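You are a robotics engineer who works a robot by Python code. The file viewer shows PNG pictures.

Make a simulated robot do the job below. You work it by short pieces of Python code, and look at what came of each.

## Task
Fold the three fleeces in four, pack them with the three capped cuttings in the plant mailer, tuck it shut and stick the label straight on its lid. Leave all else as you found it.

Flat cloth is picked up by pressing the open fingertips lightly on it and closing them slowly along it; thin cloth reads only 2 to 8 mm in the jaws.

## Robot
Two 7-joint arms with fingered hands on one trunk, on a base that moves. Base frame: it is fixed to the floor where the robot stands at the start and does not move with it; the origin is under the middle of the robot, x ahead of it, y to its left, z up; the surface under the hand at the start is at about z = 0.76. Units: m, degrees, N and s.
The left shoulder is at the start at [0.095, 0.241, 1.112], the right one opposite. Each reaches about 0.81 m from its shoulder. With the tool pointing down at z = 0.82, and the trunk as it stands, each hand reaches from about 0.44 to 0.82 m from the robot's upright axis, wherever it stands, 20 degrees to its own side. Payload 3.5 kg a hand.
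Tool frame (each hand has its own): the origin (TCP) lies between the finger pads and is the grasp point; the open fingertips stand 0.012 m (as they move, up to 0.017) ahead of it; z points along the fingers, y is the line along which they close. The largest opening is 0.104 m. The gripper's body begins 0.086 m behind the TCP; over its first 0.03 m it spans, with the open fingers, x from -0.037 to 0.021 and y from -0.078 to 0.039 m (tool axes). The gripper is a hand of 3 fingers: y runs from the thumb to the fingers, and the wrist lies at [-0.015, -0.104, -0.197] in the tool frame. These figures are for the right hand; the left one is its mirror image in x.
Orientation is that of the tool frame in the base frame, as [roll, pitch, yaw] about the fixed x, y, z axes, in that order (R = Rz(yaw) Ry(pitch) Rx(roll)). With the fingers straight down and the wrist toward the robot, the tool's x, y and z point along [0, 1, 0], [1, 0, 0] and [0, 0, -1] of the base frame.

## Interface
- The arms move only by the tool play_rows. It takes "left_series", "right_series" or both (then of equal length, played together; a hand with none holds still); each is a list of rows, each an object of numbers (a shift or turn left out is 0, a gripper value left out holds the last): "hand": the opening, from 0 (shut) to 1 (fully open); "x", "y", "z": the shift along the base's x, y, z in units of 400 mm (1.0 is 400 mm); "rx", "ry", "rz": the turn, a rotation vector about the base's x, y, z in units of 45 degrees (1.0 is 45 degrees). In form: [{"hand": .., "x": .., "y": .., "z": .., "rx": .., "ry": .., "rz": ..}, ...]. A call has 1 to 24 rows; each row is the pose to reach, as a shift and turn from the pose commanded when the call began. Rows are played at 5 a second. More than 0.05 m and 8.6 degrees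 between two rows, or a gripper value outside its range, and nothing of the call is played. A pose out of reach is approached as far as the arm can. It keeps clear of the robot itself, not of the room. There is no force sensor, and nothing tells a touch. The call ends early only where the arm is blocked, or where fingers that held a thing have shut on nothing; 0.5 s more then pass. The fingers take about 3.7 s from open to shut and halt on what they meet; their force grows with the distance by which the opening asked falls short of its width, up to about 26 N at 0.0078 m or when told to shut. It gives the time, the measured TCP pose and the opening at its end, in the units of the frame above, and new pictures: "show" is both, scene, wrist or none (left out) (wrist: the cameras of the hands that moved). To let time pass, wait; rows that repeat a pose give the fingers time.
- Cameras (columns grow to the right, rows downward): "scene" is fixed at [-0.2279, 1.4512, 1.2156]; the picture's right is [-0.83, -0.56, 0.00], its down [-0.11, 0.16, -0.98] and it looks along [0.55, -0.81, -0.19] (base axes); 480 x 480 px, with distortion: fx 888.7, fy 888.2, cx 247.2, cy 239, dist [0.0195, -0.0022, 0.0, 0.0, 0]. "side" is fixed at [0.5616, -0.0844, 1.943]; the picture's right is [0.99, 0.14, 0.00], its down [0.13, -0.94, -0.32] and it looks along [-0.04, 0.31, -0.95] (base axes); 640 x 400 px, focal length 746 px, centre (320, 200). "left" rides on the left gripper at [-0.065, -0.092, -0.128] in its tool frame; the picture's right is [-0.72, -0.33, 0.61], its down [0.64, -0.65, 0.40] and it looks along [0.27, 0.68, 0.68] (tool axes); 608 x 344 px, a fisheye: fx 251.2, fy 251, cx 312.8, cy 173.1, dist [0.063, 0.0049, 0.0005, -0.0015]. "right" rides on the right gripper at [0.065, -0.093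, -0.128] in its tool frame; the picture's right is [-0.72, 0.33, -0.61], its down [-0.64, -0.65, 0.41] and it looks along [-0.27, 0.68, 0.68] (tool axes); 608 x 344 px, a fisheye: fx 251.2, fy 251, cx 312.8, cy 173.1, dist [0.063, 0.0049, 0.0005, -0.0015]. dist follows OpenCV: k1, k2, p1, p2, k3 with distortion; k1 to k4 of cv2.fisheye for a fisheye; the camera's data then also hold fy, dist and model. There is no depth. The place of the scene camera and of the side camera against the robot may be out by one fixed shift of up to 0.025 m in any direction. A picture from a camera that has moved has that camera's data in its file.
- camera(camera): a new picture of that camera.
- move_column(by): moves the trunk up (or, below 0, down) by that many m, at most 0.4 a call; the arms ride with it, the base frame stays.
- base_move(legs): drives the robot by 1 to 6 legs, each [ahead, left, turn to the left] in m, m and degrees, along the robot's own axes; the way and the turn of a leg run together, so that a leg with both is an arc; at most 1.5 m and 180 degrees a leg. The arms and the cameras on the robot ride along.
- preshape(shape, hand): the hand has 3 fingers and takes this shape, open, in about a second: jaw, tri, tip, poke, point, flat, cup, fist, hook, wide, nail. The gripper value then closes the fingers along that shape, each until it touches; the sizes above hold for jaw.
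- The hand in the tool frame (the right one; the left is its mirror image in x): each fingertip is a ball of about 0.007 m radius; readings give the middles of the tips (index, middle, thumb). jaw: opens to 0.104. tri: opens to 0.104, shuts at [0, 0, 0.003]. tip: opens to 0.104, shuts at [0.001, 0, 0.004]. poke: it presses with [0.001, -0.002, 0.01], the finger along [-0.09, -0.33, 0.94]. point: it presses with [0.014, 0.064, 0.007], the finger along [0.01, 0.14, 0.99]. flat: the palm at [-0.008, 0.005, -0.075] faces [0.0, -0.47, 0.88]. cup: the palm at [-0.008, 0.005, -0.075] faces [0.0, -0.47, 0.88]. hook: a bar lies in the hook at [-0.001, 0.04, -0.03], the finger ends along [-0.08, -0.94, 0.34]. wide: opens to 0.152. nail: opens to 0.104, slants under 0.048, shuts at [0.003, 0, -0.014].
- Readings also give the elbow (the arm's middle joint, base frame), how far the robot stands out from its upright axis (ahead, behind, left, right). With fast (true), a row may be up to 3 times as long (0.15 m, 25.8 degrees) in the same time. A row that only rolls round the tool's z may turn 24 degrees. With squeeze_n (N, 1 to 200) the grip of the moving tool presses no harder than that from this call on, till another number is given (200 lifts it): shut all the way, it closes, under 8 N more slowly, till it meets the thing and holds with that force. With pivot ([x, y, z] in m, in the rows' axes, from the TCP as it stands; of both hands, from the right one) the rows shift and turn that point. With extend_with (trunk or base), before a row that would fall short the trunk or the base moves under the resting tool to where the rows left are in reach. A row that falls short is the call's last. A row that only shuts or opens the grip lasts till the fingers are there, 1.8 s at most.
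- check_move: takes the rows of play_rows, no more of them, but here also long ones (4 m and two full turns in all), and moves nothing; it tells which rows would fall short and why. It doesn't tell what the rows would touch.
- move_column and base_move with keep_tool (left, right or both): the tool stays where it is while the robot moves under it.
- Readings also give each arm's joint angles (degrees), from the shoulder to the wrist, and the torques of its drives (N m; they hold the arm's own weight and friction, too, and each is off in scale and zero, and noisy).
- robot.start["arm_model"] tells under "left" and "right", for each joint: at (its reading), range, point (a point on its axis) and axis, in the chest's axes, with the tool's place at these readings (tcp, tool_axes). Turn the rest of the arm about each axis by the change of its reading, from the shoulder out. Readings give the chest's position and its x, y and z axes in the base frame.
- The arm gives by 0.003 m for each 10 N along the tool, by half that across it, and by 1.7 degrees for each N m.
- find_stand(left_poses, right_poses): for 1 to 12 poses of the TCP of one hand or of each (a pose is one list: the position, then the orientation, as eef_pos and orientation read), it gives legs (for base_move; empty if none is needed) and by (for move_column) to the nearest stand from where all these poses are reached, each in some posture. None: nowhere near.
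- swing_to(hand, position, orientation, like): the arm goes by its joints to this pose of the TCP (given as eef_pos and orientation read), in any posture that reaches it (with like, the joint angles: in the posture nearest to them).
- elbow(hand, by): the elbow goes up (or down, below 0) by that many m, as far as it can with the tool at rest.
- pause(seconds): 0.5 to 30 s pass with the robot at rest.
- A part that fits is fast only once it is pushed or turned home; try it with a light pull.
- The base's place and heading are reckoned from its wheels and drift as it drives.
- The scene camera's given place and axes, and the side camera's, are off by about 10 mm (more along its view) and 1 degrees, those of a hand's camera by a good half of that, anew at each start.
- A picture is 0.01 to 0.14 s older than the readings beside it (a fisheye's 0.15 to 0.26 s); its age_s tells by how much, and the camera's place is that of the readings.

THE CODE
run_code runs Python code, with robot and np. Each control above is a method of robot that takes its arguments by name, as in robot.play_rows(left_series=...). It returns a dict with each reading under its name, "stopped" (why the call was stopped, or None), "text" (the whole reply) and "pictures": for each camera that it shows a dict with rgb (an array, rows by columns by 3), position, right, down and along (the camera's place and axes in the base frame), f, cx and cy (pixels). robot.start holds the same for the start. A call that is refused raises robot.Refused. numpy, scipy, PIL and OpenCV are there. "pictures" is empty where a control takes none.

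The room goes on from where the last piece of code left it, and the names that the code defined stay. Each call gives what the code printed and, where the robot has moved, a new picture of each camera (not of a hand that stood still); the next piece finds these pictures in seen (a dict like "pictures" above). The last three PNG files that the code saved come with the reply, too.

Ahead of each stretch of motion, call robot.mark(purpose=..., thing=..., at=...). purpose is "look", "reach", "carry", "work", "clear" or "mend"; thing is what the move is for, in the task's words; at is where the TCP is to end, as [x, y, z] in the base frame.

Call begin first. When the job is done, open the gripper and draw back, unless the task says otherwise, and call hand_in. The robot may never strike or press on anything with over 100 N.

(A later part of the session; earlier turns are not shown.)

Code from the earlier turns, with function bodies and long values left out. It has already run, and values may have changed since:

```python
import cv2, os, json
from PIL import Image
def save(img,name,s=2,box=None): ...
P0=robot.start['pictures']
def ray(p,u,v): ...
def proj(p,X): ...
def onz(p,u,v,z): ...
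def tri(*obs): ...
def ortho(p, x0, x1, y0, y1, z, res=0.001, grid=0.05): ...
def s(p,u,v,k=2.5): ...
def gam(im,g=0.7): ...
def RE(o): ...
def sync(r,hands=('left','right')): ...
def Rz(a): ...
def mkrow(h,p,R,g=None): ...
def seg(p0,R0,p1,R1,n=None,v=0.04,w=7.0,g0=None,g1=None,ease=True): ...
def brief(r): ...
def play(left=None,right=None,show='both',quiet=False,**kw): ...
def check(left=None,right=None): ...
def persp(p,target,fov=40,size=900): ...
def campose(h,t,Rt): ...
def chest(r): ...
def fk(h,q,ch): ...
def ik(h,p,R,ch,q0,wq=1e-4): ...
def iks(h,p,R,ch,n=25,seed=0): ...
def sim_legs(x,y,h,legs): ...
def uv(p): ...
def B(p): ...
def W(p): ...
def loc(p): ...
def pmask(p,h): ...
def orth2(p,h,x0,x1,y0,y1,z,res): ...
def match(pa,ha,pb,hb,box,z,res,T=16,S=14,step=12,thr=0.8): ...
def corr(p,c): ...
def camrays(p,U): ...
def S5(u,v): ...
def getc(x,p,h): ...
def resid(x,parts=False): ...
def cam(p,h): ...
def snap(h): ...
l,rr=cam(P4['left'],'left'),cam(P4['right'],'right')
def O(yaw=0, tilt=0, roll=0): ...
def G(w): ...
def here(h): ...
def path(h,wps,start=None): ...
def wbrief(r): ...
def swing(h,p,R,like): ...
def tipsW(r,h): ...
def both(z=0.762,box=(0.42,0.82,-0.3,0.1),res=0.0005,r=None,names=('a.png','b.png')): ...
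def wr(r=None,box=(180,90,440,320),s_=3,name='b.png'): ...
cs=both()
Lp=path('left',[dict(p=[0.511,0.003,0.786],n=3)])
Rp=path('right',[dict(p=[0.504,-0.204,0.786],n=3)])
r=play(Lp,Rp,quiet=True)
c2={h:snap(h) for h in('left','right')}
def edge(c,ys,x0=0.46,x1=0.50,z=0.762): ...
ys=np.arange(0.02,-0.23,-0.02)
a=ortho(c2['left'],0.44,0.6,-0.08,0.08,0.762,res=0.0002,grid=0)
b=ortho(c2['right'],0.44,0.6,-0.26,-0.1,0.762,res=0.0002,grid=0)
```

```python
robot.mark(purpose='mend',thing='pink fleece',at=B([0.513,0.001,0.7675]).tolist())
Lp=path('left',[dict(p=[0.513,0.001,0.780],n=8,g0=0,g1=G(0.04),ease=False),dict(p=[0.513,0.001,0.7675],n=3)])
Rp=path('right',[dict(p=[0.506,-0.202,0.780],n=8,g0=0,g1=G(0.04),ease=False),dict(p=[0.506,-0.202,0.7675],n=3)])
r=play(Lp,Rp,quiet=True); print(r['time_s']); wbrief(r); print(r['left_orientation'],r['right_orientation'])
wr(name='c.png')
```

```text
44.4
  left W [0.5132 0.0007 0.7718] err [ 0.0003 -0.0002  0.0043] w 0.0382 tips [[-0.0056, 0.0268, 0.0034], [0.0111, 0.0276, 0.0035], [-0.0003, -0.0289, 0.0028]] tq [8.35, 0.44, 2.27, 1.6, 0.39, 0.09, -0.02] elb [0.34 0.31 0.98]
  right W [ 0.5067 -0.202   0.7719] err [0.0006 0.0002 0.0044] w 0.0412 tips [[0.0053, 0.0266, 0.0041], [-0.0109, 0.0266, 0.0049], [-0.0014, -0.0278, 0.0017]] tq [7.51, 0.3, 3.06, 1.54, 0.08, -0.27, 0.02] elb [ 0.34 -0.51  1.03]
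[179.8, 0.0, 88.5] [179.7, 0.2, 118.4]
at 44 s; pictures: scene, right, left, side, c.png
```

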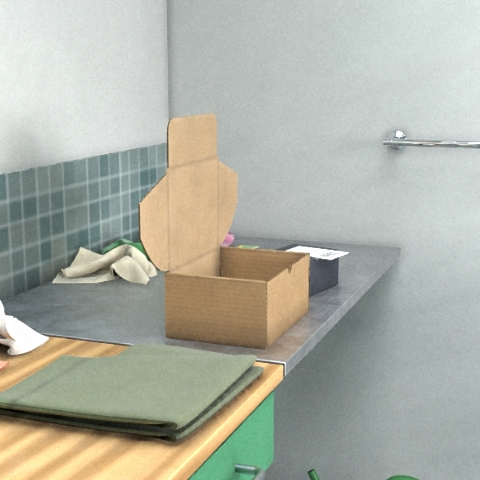

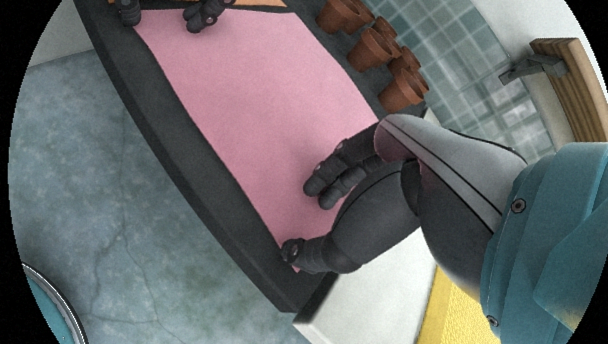

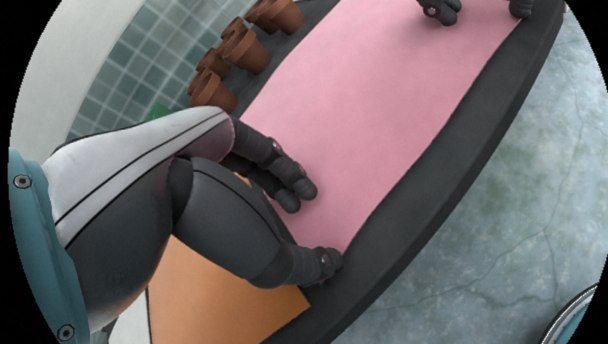

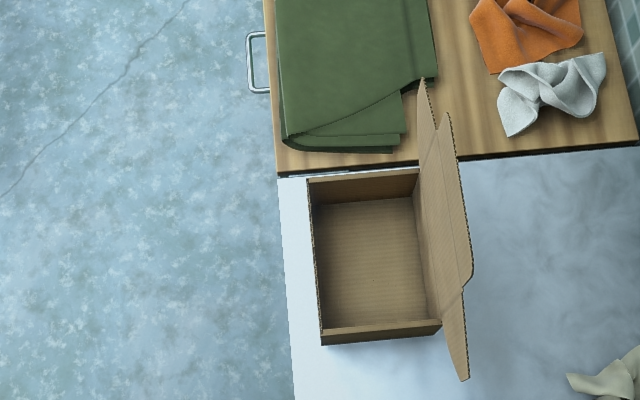

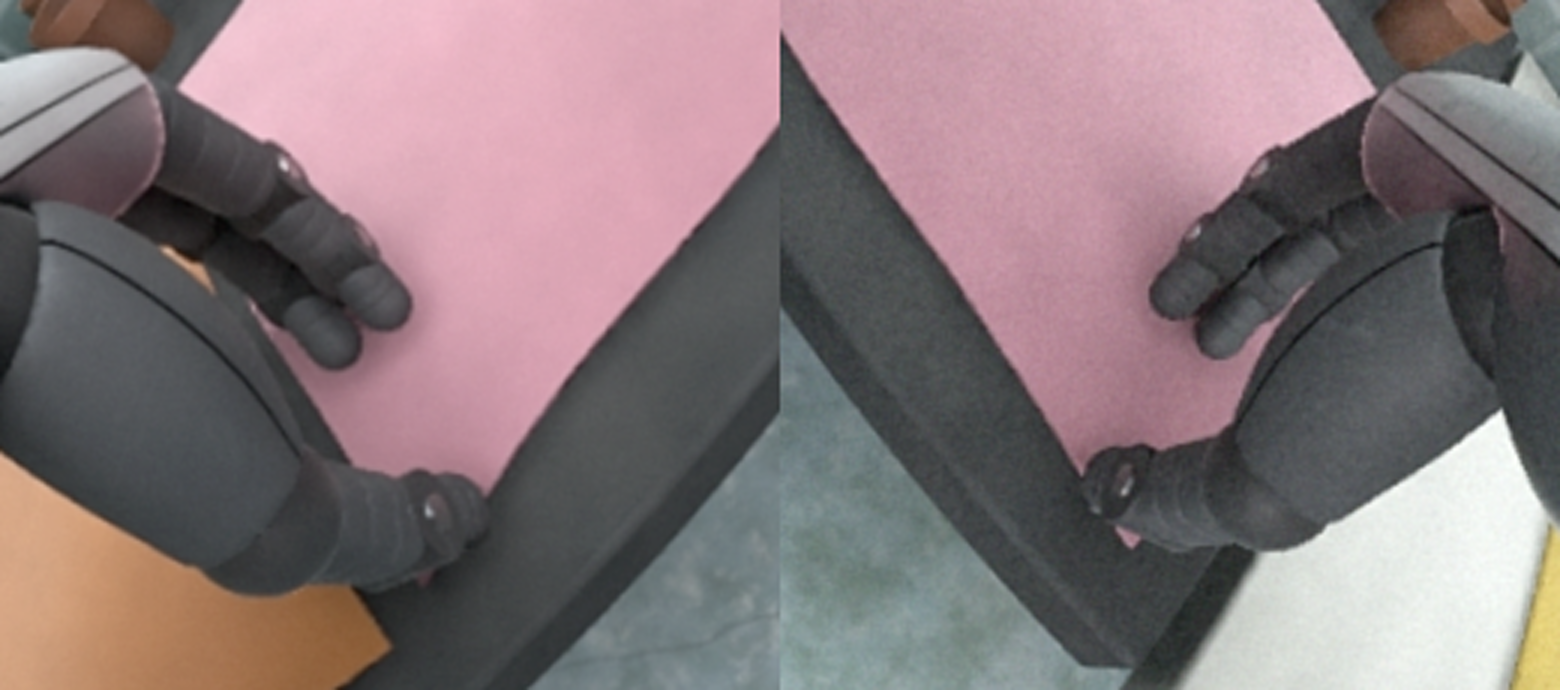

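```python
robot.mark(purpose='work',thing='pink fleece',at=B([0.513,0.001,0.7675]).tolist())
Lp=path('left',[dict(n=12,g0=G(0.04),g1=0,ease=False)])
Rp=path('right',[dict(n=12,g0=G(0.04),g1=0,ease=False)])
r=play(Lp,Rp,quiet=True); print(r['time_s']); wbrief(r)
wr(name='c.png')
```

```text
STOPPED time_s: 45.9
left_eef_pos: [-0.0976, 2.708, 0.7719]
left_orientation: [179.4, 0.2, 88.5]
left_width: 0.034
left_shape: jaw
left_fingertips: [[-0.0068, 0.0273, 0.0053], [0.0098, 0.0246, 0.0031], [-0.0007, -0.025, 0.0031]]
left_joint angles: [69.5, 35.1, -82.3, 117.0, 26.8, -76.0, 68.5]
left_joint torques: [10.2, 0.4, 3.87, 1.96, 0.02, -0.01, -0.05]
left_elbow: [-0.34, 2.971, 0.974]
right_eef_pos: [-0.0561, 2.511, 0.7727]
right_orientation: [179.9, 0.1, 118.5]
right_width: 0.0365
right_shape: jaw
right_fingertips: [[0.0054, 0.0244, 0.0036], [-0.0111, 0.0254, 0.004], [-0.0001, -0.0311, 0.004]]
ri
45.9
  left W [ 0.5137 -0.0003  0.7719] err [0. 0. 0.] w 0.034 tips [[-0.0068, 0.0273, 0.0053], [0.0098, 0.0246, 0.0031], [-0.0007, -0.025, 0.0031]] tq [10.2, 0.4, 3.87, 1.96, 0.02, -0.01, -0.05] elb [0.34 0.31 0.97]
  right W [ 0.5081 -0.2016  0.7727] err [0. 0. 0.] w 0.0365 tips [[0.0054, 0.0244, 0.0036], [-0.0111, 0.0254, 0.004], [-0.0001, -0.0311, 0.004]] tq [9.26, 0.2, 4.19, 1.67, 0.13, -0.05, -0.1] elb [ 0.34 -0.51  1.03]
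at 46 s; pictures: scene, right, left, side, c.png
```

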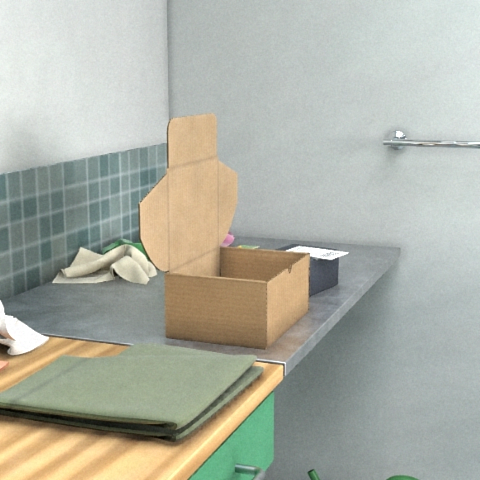

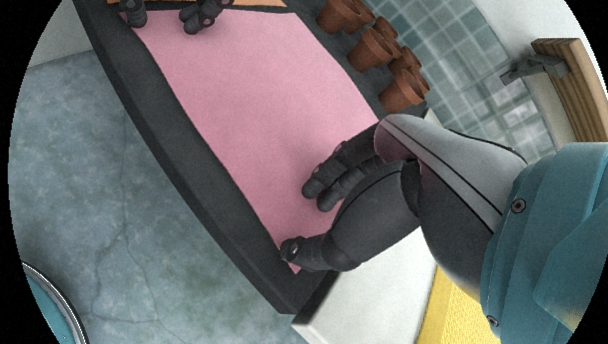

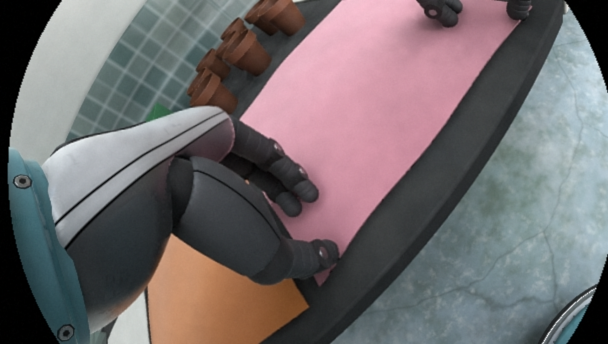

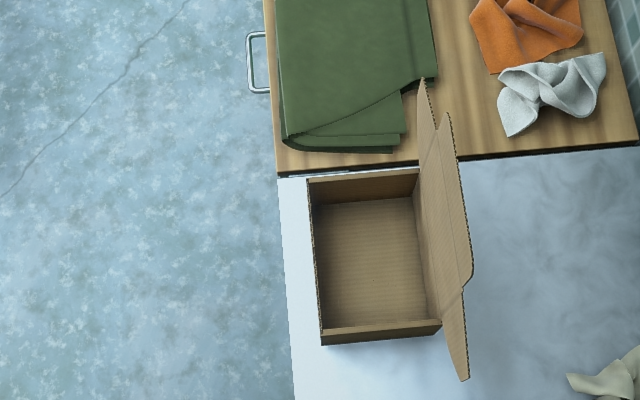

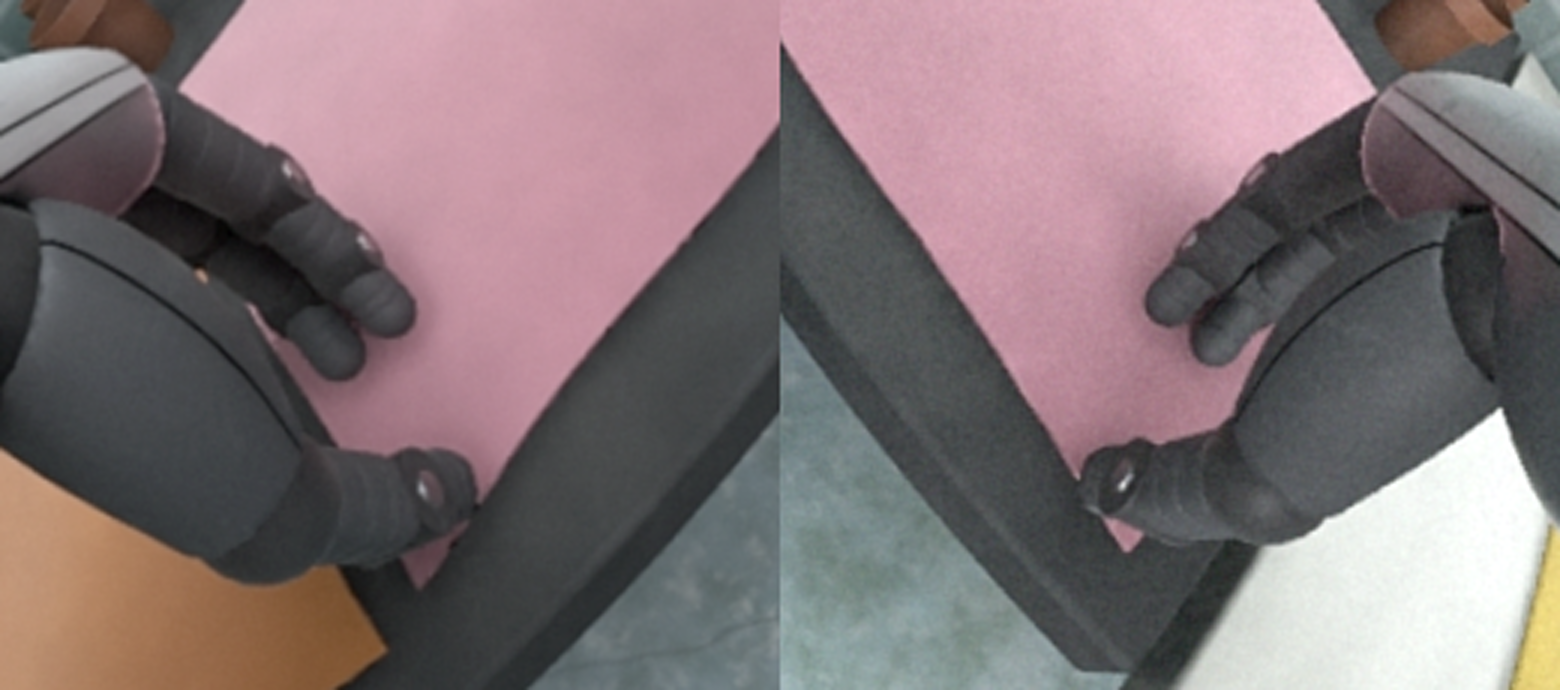

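```python
print(r['stopped']); print(r['text'])
```

```text
stopped in row 2 (right hand): the held thing left the tool; the commanded pose is now the measured one
time_s: 45.9
left_eef_pos: [-0.0976, 2.708, 0.7719]
left_orientation: [179.4, 0.2, 88.5]
left_width: 0.034
left_shape: jaw
left_fingertips: [[-0.0068, 0.0273, 0.0053], [0.0098, 0.0246, 0.0031], [-0.0007, -0.025, 0.0031]]
left_joint angles: [69.5, 35.1, -82.3, 117.0, 26.8, -76.0, 68.5]
left_joint torques: [10.2, 0.4, 3.87, 1.96, 0.02, -0.01, -0.05]
left_elbow: [-0.34, 2.971, 0.974]
right_eef_pos: [-0.0561, 2.511, 0.7727]
right_orientation: [179.9, 0.1, 118.5]
right_width: 0.0365
right_shape: jaw
right_fingertips: [[0.0054, 0.0244, 0.0036], [-0.0111, 0.0254, 0.004], [-0.0001, -0.0311, 0.004]]
right_joint angles: [83.4, 43.6, -98.4, 121.2, -149.8, 67.2, -103.1]
right_joint torques: [9.26, 0.2, 4.19, 1.67, 0.13, -0.05, -0.1]
right_elbow: [-0.146, 2.175, 1.032]
left joints allow a turn about the tool's z of: [220.0, -110.0]
right joints allow a turn about the tool's z of: [310.0, -40.0]
trunk travel left (down, up): [-0.211, 0.543]
robot x, y, heading: [-0.5592, 2.5146, 13.5]
stands out: [0.56, 0.24, 0.45, 0.49]
chest position: [-0.484, 2.5338, 1.1169]
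chest axes: [[0.9502, 0.2305, -0.2096], [-0.2357, 0.9718, 0.0], [0.2037, 0.0494, 0.9778]]
stopped in row 2 (right hand): the held thing left the tool; the commanded pose is now the measured one
at 46 s; pictures: none, as the robot has not moved
```

```python
c3={h:snap(h) for h in('left','right')}
for nm,c in[('before',c2),('now',c3)]:
    for h in('left','right'): print(nm,h,(edge(c[h],ys)*1000).round(1))
a=ortho(c3['left'],0.44,0.6,-0.08,0.08,0.762,res=0.0002,grid=0);b=ortho(c3['right'],0.44,0.6,-0.26,-0.1,0.762,res=0.0002,grid=0)
Image.fromarray(np.concatenate([a,b],1)).save('a.png')
a=persp(c3['left'],[0.5,-0.2,0.77],25,800);b=persp(c3['right'],[0.5,0.0,0.77],25,800)
Image.fromarray(gam(np.concatenate([a,b],1))).save('b.png')
```

```text
before left [481.9 485.  487.  487.  485.9 484.  483.3 483.4 482.9 481.9 479.9 476.5
 473.4]
before right [480.7 483.9 486.7 486.7 485.4 484.  483.3 483.4 483.4 481.9 479.8 477.1
 474. ]
now left [482.  485.6 487.8 488.2 486.7 485.2 484.3 484.4 484.  483.  480.9 477.8
 493.2]
now right [462.2 485.4 487.5 487.4 486.2 485.  484.1 484.2 484.4 483.  480.8 477.9
 464.4]
at 46 s; pictures: a.png, b.png
```

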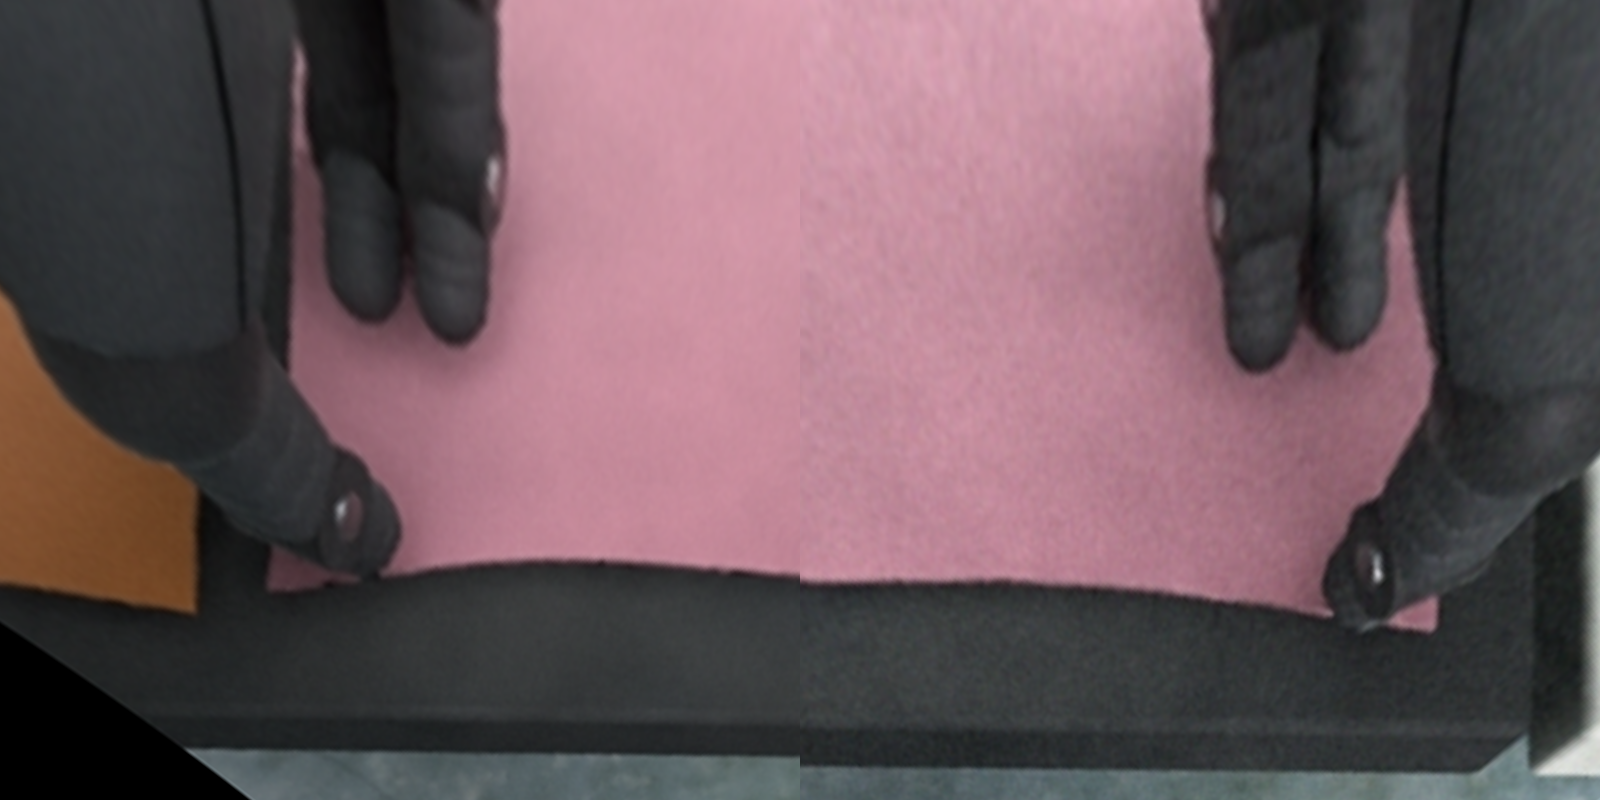

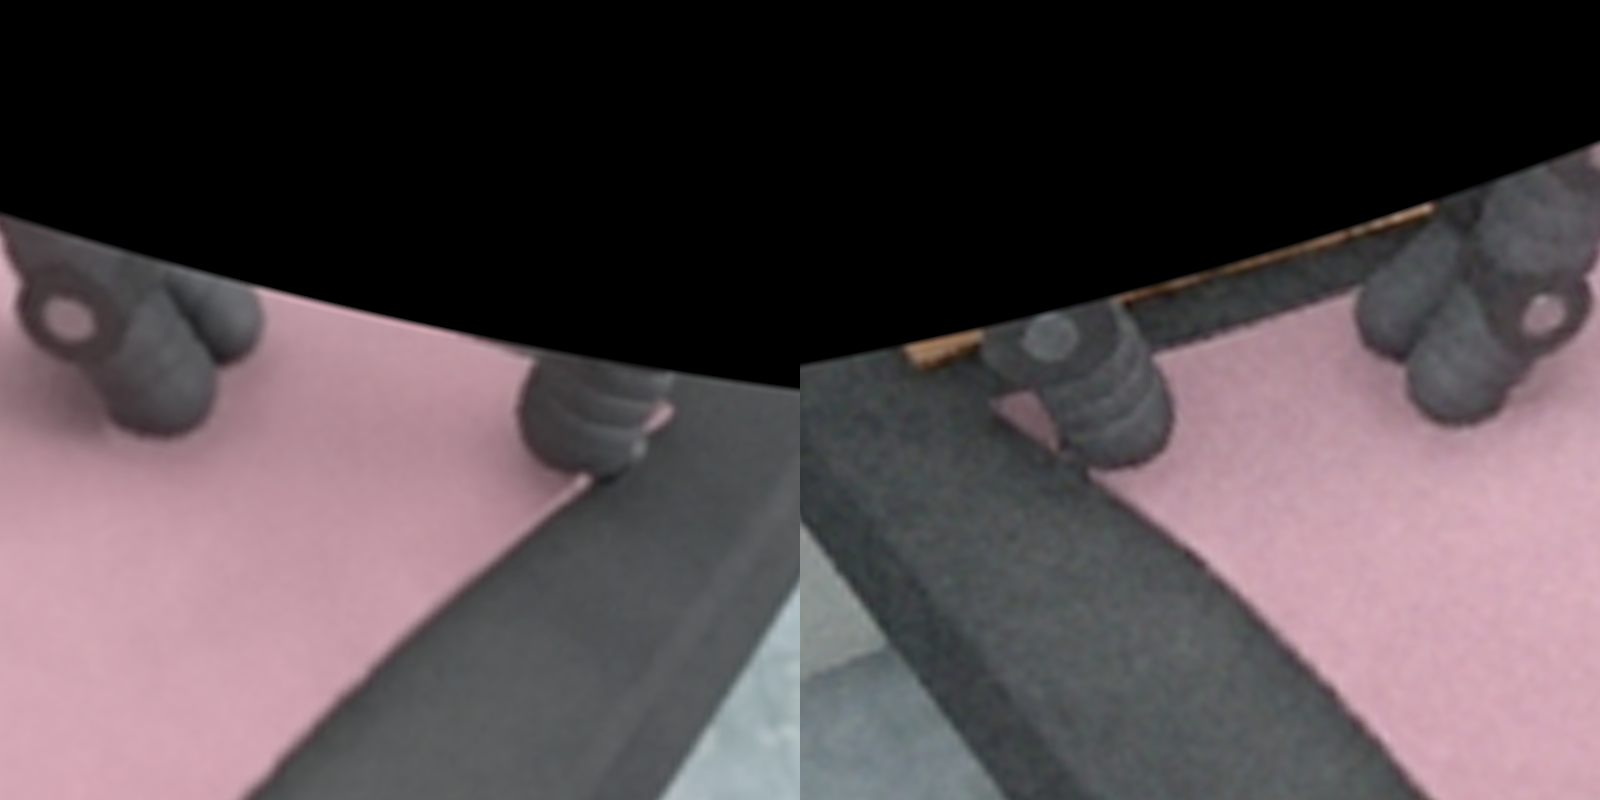

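```python
robot.mark(purpose='mend',thing='pink fleece',at=B([0.498,0.0,0.7695]).tolist())
Lp=path('left',[dict(p=[0.513,0.0,0.7695],R=O(-15),n=1),dict(p=[0.498,0.0,0.7695],n=5)])
Rp=path('right',[dict(p=[0.507,-0.202,0.7695],R=O(15),n=1),dict(p=[0.492,-0.202,0.7695],n=5)])
r=play(Lp,Rp,quiet=True); print(r['time_s']); wbrief(r)
c3={h:snap(h) for h in('left','right')}
for h in('left','right'): print(h,(edge(c3[h],ys)*1000).round(1))
a=ortho(c3['left'],0.44,0.6,-0.08,0.08,0.762,res=0.0002,grid=0);b=ortho(c3['right'],0.44,0.6,-0.26,-0.1,0.762,res=0.0002,grid=0)
Image.fromarray(np.concatenate([a,b],1)).save('a.png')
a=persp(c3['left'],[0.5,-0.2,0.77],25,800);b=persp(c3['right'],[0.5,0.0,0.77],25,800)
Image.fromarray(gam(np.concatenate([a,b],1))).save('b.png')
```

```text
47.7
  left W [0.5002 0.0004 0.7716] err [0.0021 0.0009 0.0021] w 0.0354 tips [[-0.0067, 0.0244, 0.0041], [0.0108, 0.0229, 0.003], [0.0011, -0.025, 0.0034]] tq [8.02, 0.71, 2.25, 2.47, 0.79, 0.07, -0.03] elb [0.34 0.31 0.97]
  right W [ 0.4941 -0.2019  0.7724] err [0.002  0.0006 0.0029] w 0.0314 tips [[0.0069, 0.0232, 0.0043], [-0.011, 0.0223, 0.0039], [0.001, -0.0217, 0.0028]] tq [5.93, 1.09, 2.36, 2.79, 0.86, -0.29, -0.02] elb [ 0.34 -0.51  1.03]
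left [479.5 484.7 486.8 486.8 485.4 483.8 483.  482.9 482.7 481.4 478.7 476.3
 485.8]
right [489.6 483.4 486.5 486.3 485.  483.8 483.1 483.2 482.8 481.9 479.6 477.2
 460. ]
at 48 s; pictures: scene, right, left, side, a.png, b.png
```

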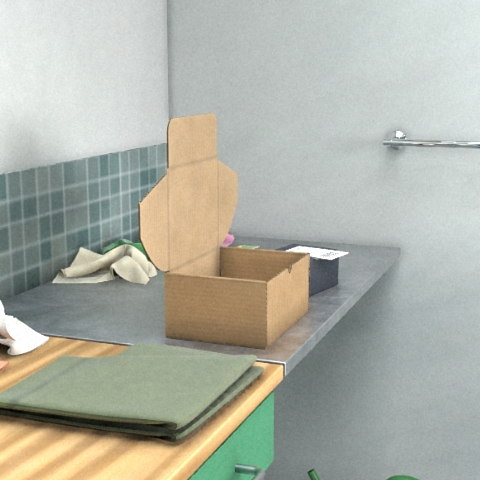

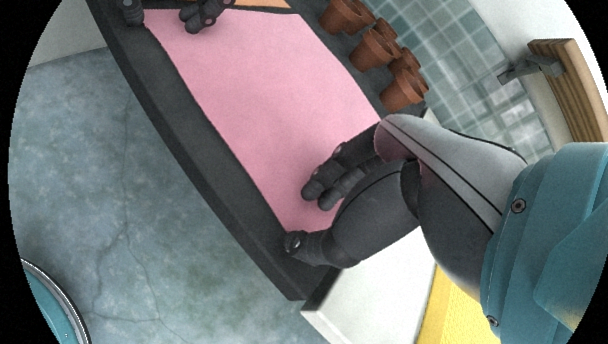

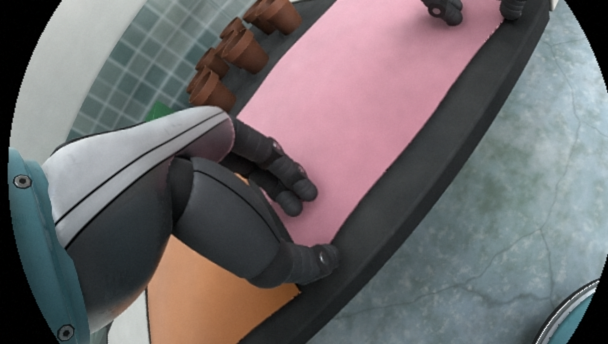

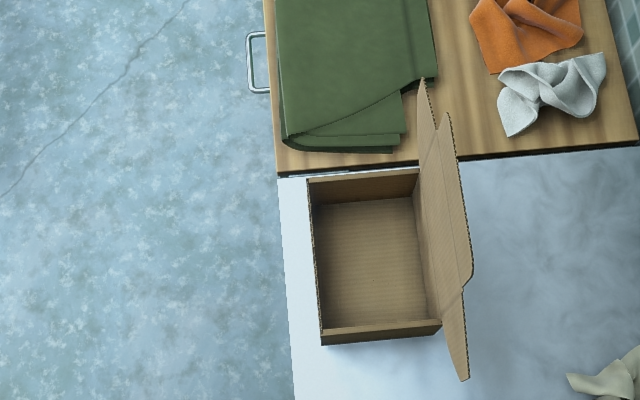

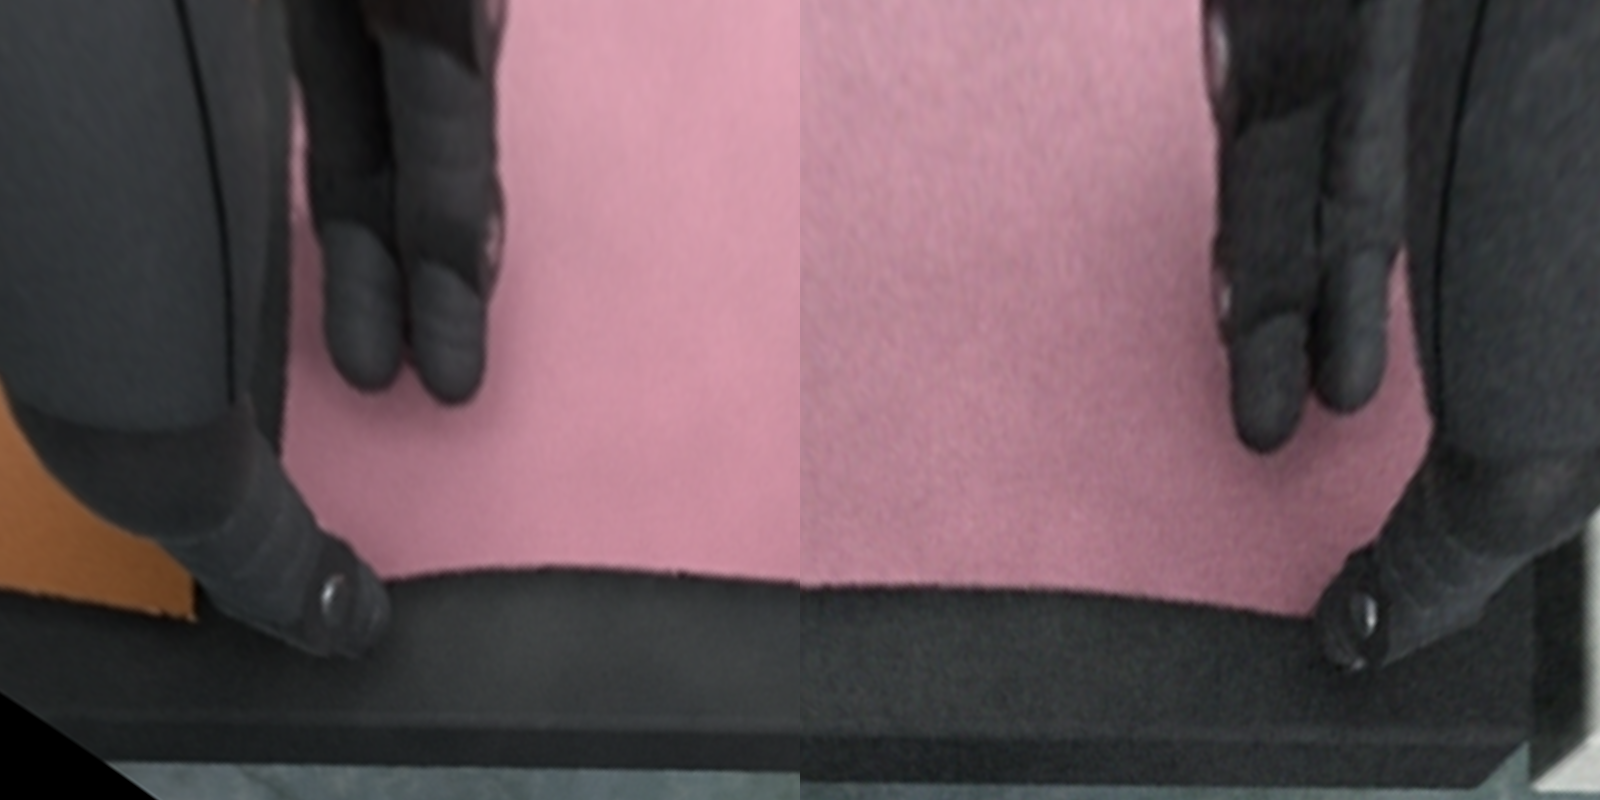

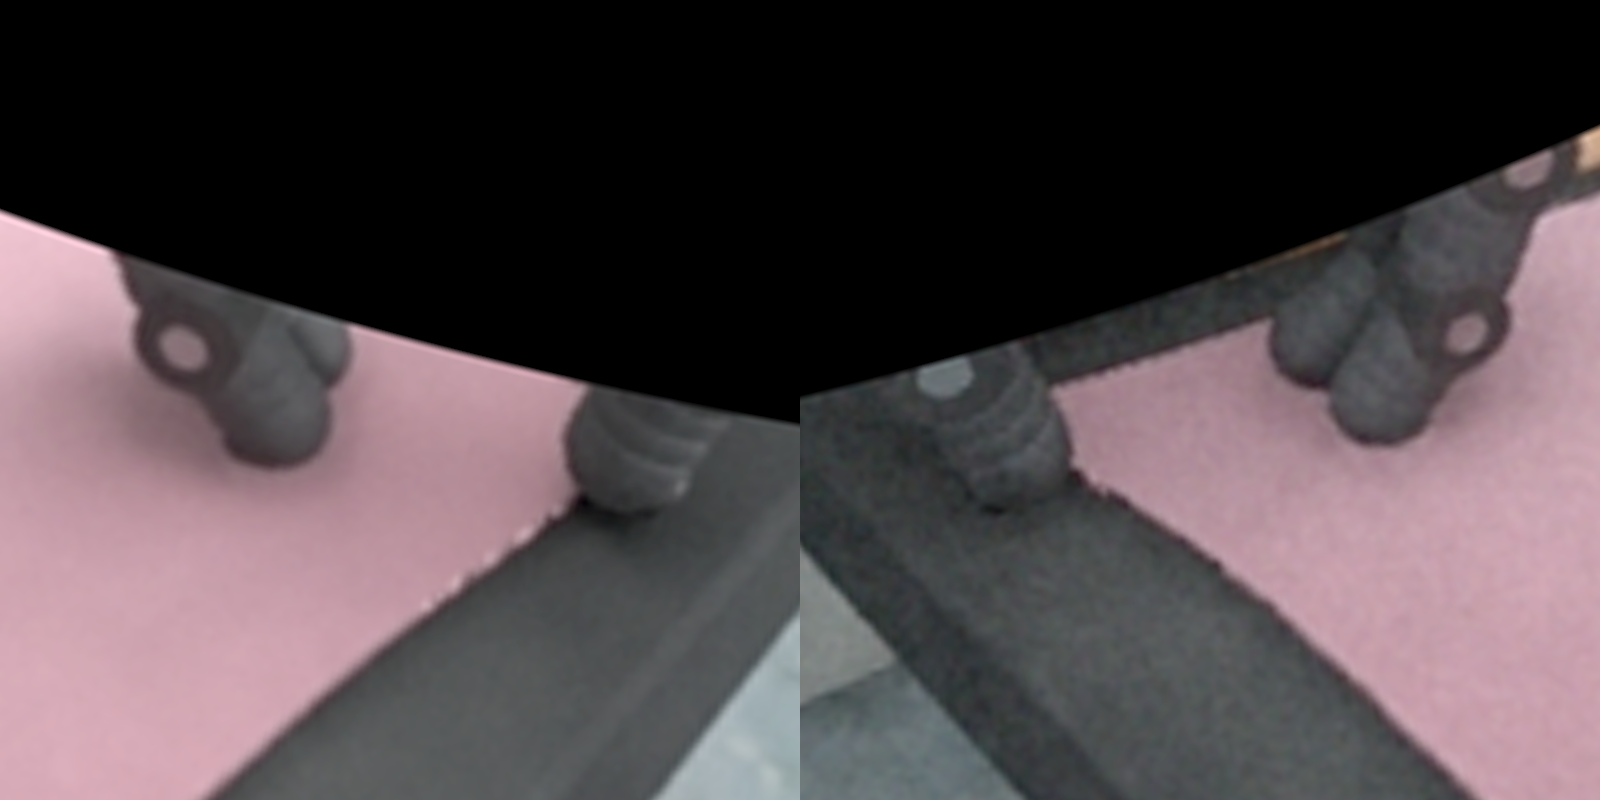

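```python
import time
def avg(h,n=6): return np.mean([robot.camera(camera=h)['pictures'][h]['rgb'].astype(float) for i in range(n)],0)
t0=time.time(); sc=avg('scene',2); sd=avg('side',2); print(time.time()-t0)
def dif(a,b):
    a=cv2.GaussianBlur(a.astype(np.float32),(0,0),0.8);b=cv2.GaussianBlur(b.astype(np.float32),(0,0),0.8)
    a=a/ (cv2.GaussianBlur(a,(0,0),6)+1); b=b/(cv2.GaussianBlur(b,(0,0),6)+1)
    return np.clip(128+600*(a-b),0,255).astype(np.uint8)
save(dif(sc,P0['scene']['rgb']),'a.png',2)
save(dif(sd,P0['side']['rgb']),'b.png',2)
A=cv2.resize(gam(sc[220:300,40:170].astype(np.uint8)),None,fx=6,fy=6,interpolation=cv2.INTER_CUBIC)
Bm=cv2.resize(gam(sd[0:145,460:620].astype(np.uint8)),None,fx=5,fy=5,interpolation=cv2.INTER_CUBIC)
im=np.zeros((725,1580,3),np.uint8);im[:480,:780]=A;im[:,780:]=Bm;Image.fromarray(im).save('c.png')
```

```text
1.9159526824951172
at 48 s; pictures: a.png, b.png, c.png
```

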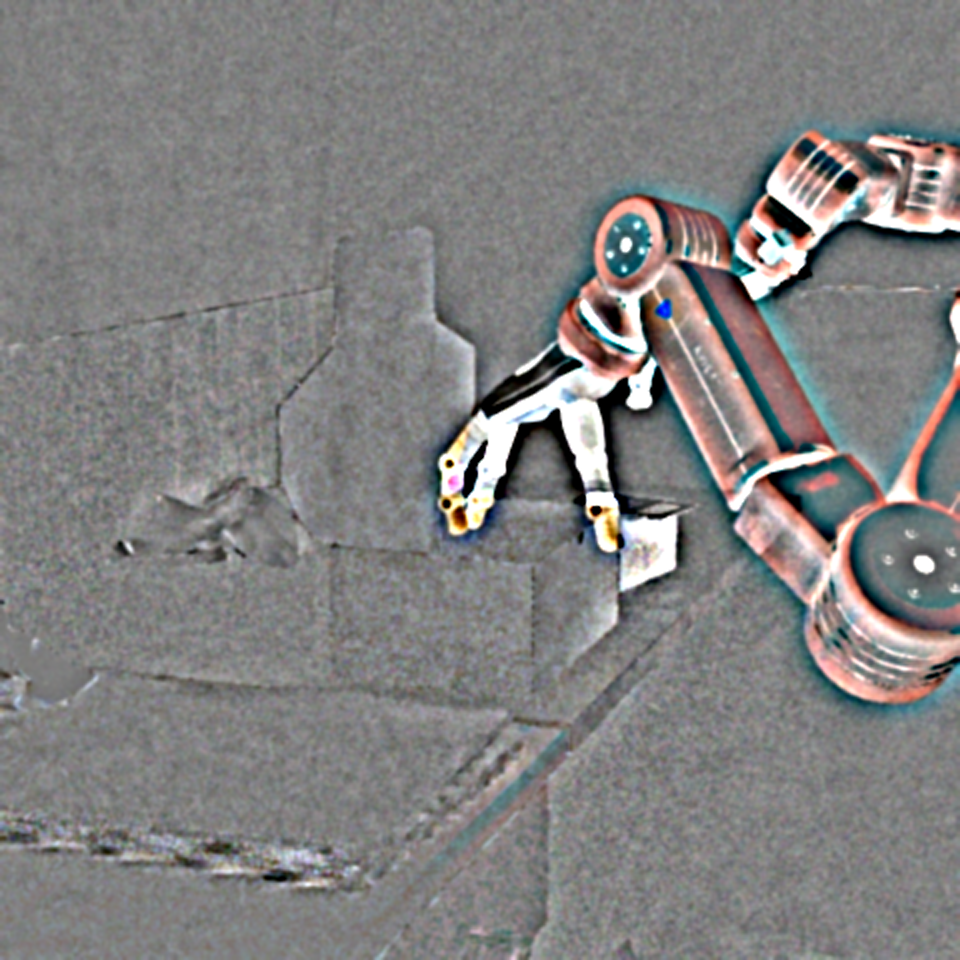

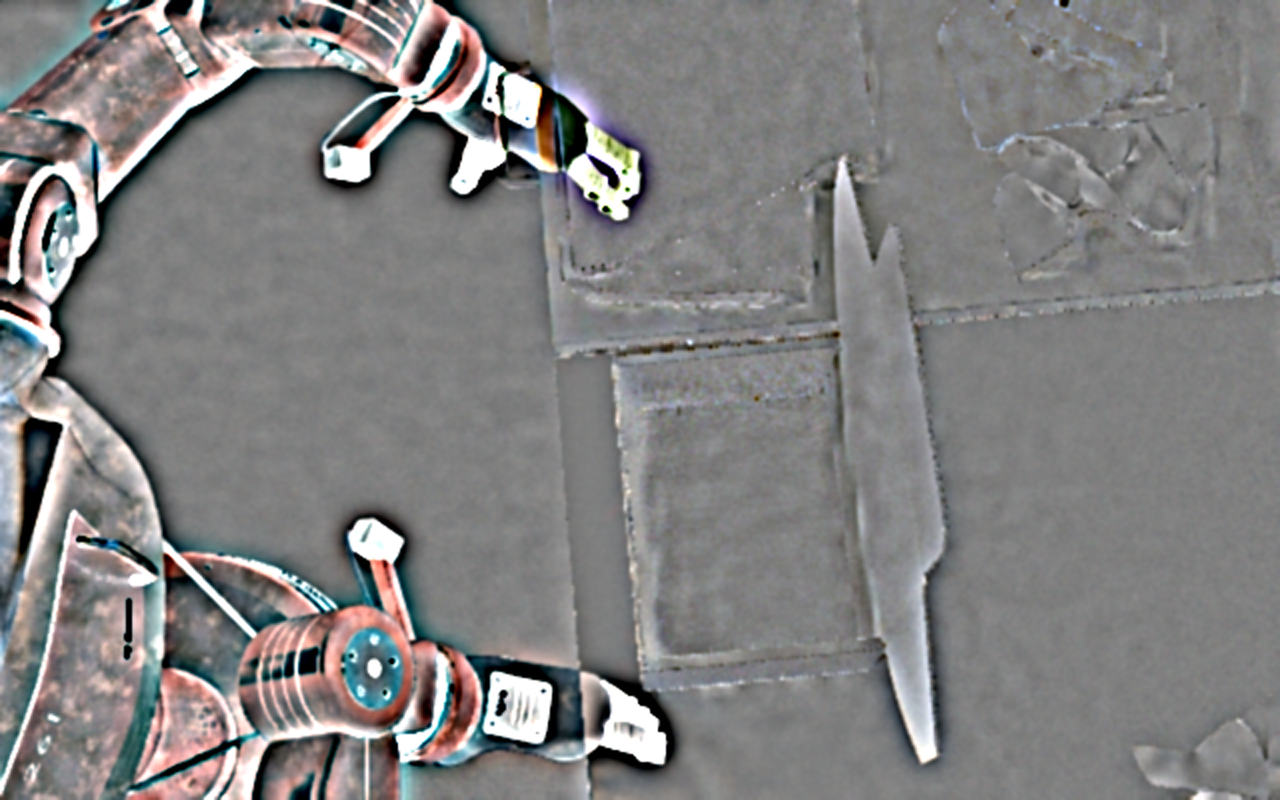

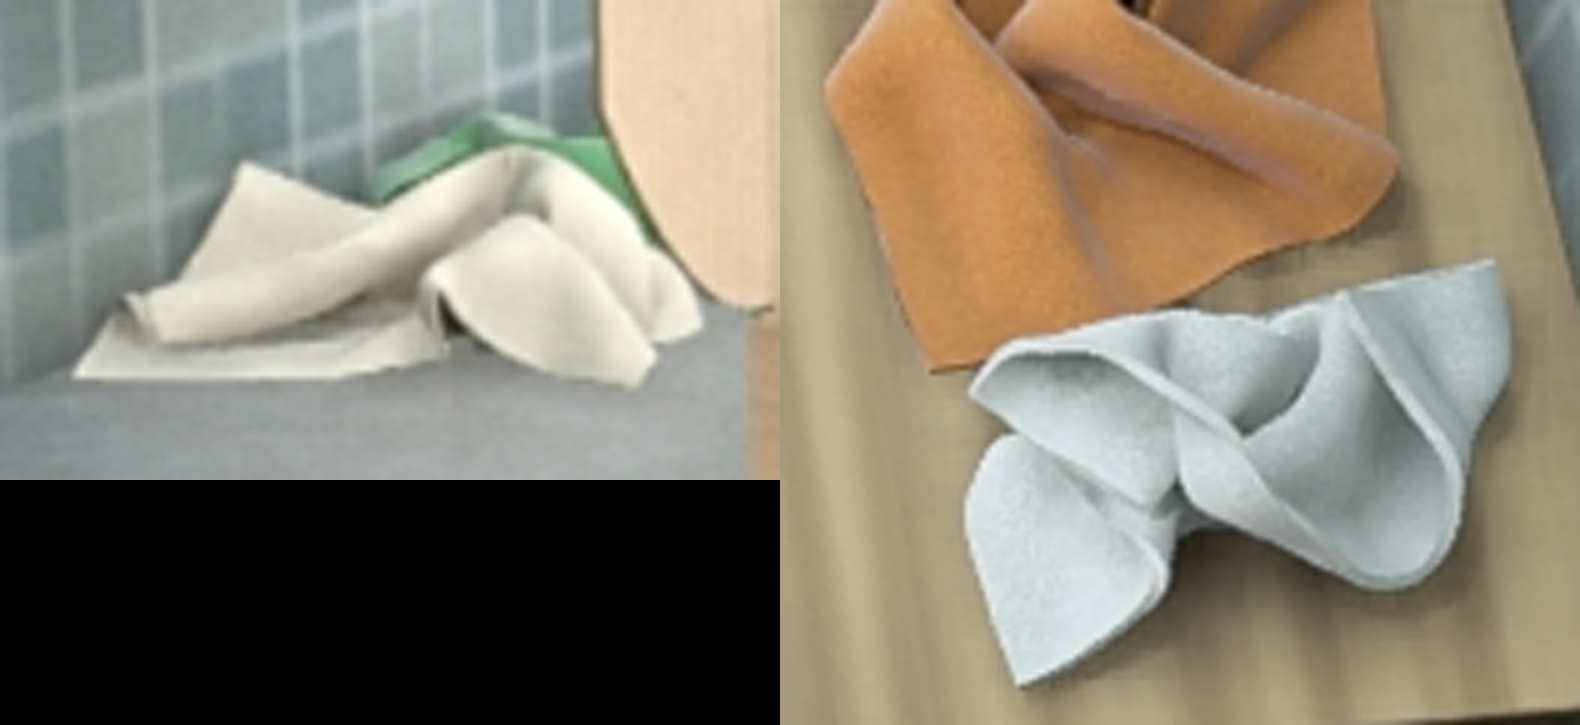

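```python
robot.mark(purpose='mend',thing='pink fleece',at=B([0.54,-0.015,0.771]).tolist())
Lp=path('left',[dict(p=[0.505,-0.002,0.781],n=2),dict(p=[0.54,-0.015,0.781],n=7,g0=G(0.035),g1=G(0.075),ease=False),dict(p=[0.54,-0.015,0.7708],n=3)])
Rp=path('right',[dict(p=[0.499,-0.2,0.781],n=2),dict(p=[0.535,-0.19,0.781],n=7,g0=G(0.035),g1=G(0.075),ease=False),dict(p=[0.535,-0.19,0.770],n=3)])
r=play(Lp,Rp,quiet=True); print(r['time_s']); wbrief(r)
robot.mark(purpose='work',thing='pink fleece',at=B([0.54,-0.015,0.771]).tolist())
t0=time.time()
Lp=path('left',[dict(n=6,g0=G(0.075),g1=G(0.025),ease=False)])
Rp=path('right',[dict(n=6,g0=G(0.075),g1=G(0.025),ease=False)])
r=play(Lp,Rp,quiet=True); print(r['time_s'],time.time()-t0); wbrief(r)
wr(name='c.png')
```

```text
50.6
  left W [ 0.5408 -0.0149  0.7712] err [0.0007 0.0002 0.0004] w 0.0786 tips [[-0.0064, 0.0452, 0.0043], [0.0109, 0.0439, 0.0039], [-0.0002, -0.0454, 0.0044]] tq [10.39, 0.27, 4.1, 2.58, -0.05, 0.21, 0.07] elb [0.35 0.29 0.97]
  right W [ 0.5356 -0.1904  0.7718] err [ 0.0006 -0.0002  0.0018] w 0.0779 tips [[0.0064, 0.0442, 0.004], [-0.0109, 0.0437, 0.0044], [-0.0005, -0.046, 0.0032]] tq [9.37, 0.26, 4.16, 1.83, 0.27, -0.29, -0.05] elb [ 0.35 -0.49  1.03]
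STOPPED time_s: 53.9
left_eef_pos: [-0.0683, 2.6997, 0.772]
left_orientation: [-179.9, 0.0, 88.5]
left_width: 0.0433
left_shape: jaw
left_fingertips: [[-0.0062, 0.0294, 0.004], [0.0106, 0.0281, 0.004], [0.0003, -0.0312, 0.003]]
left_joint angles: [70.4, 30.6, -80.5, 109.5, 29.2, -74.7, 64.9]
left_joint torques: [11.79, 0.37, 4.95, 1.84, -0.41, 0.18, -0.03]
left_elbow: [-0.323, 2.953, 0.973]
right_eef_pos: [-0.033, 2.5291, 0.7724]
right_orientation: [179.6, 0.1, 118.6]
right_width: 0.0464
right_shape: jaw
right_fingertips: [[0.0071, 0.0318, 0.0042], [-0.0105, 0.03, 0.0034], [0.0001, -0.0336, 0.0031]]
r
53.9 5.499663352966309
  left W [ 0.5403 -0.0152  0.772 ] err [0. 0. 0.] w 0.0433 tips [[-0.0062, 0.0294, 0.004], [0.0106, 0.0281, 0.004], [0.0003, -0.0312, 0.003]] tq [11.79, 0.37, 4.95, 1.84, -0.41, 0.18, -0.03] elb [0.35 0.29 0.97]
  right W [ 0.5348 -0.1894  0.7724] err [0. 0. 0.] w 0.0464 tips [[0.0071, 0.0318, 0.0042], [-0.0105, 0.03, 0.0034], [0.0001, -0.0336, 0.0031]] tq [9.33, 0.57, 5.02, 1.76, -0.29, -0.26, 0.05] elb [ 0.35 -0.49  1.03]
at 54 s; pictures: scene, right, left, side, c.png
```

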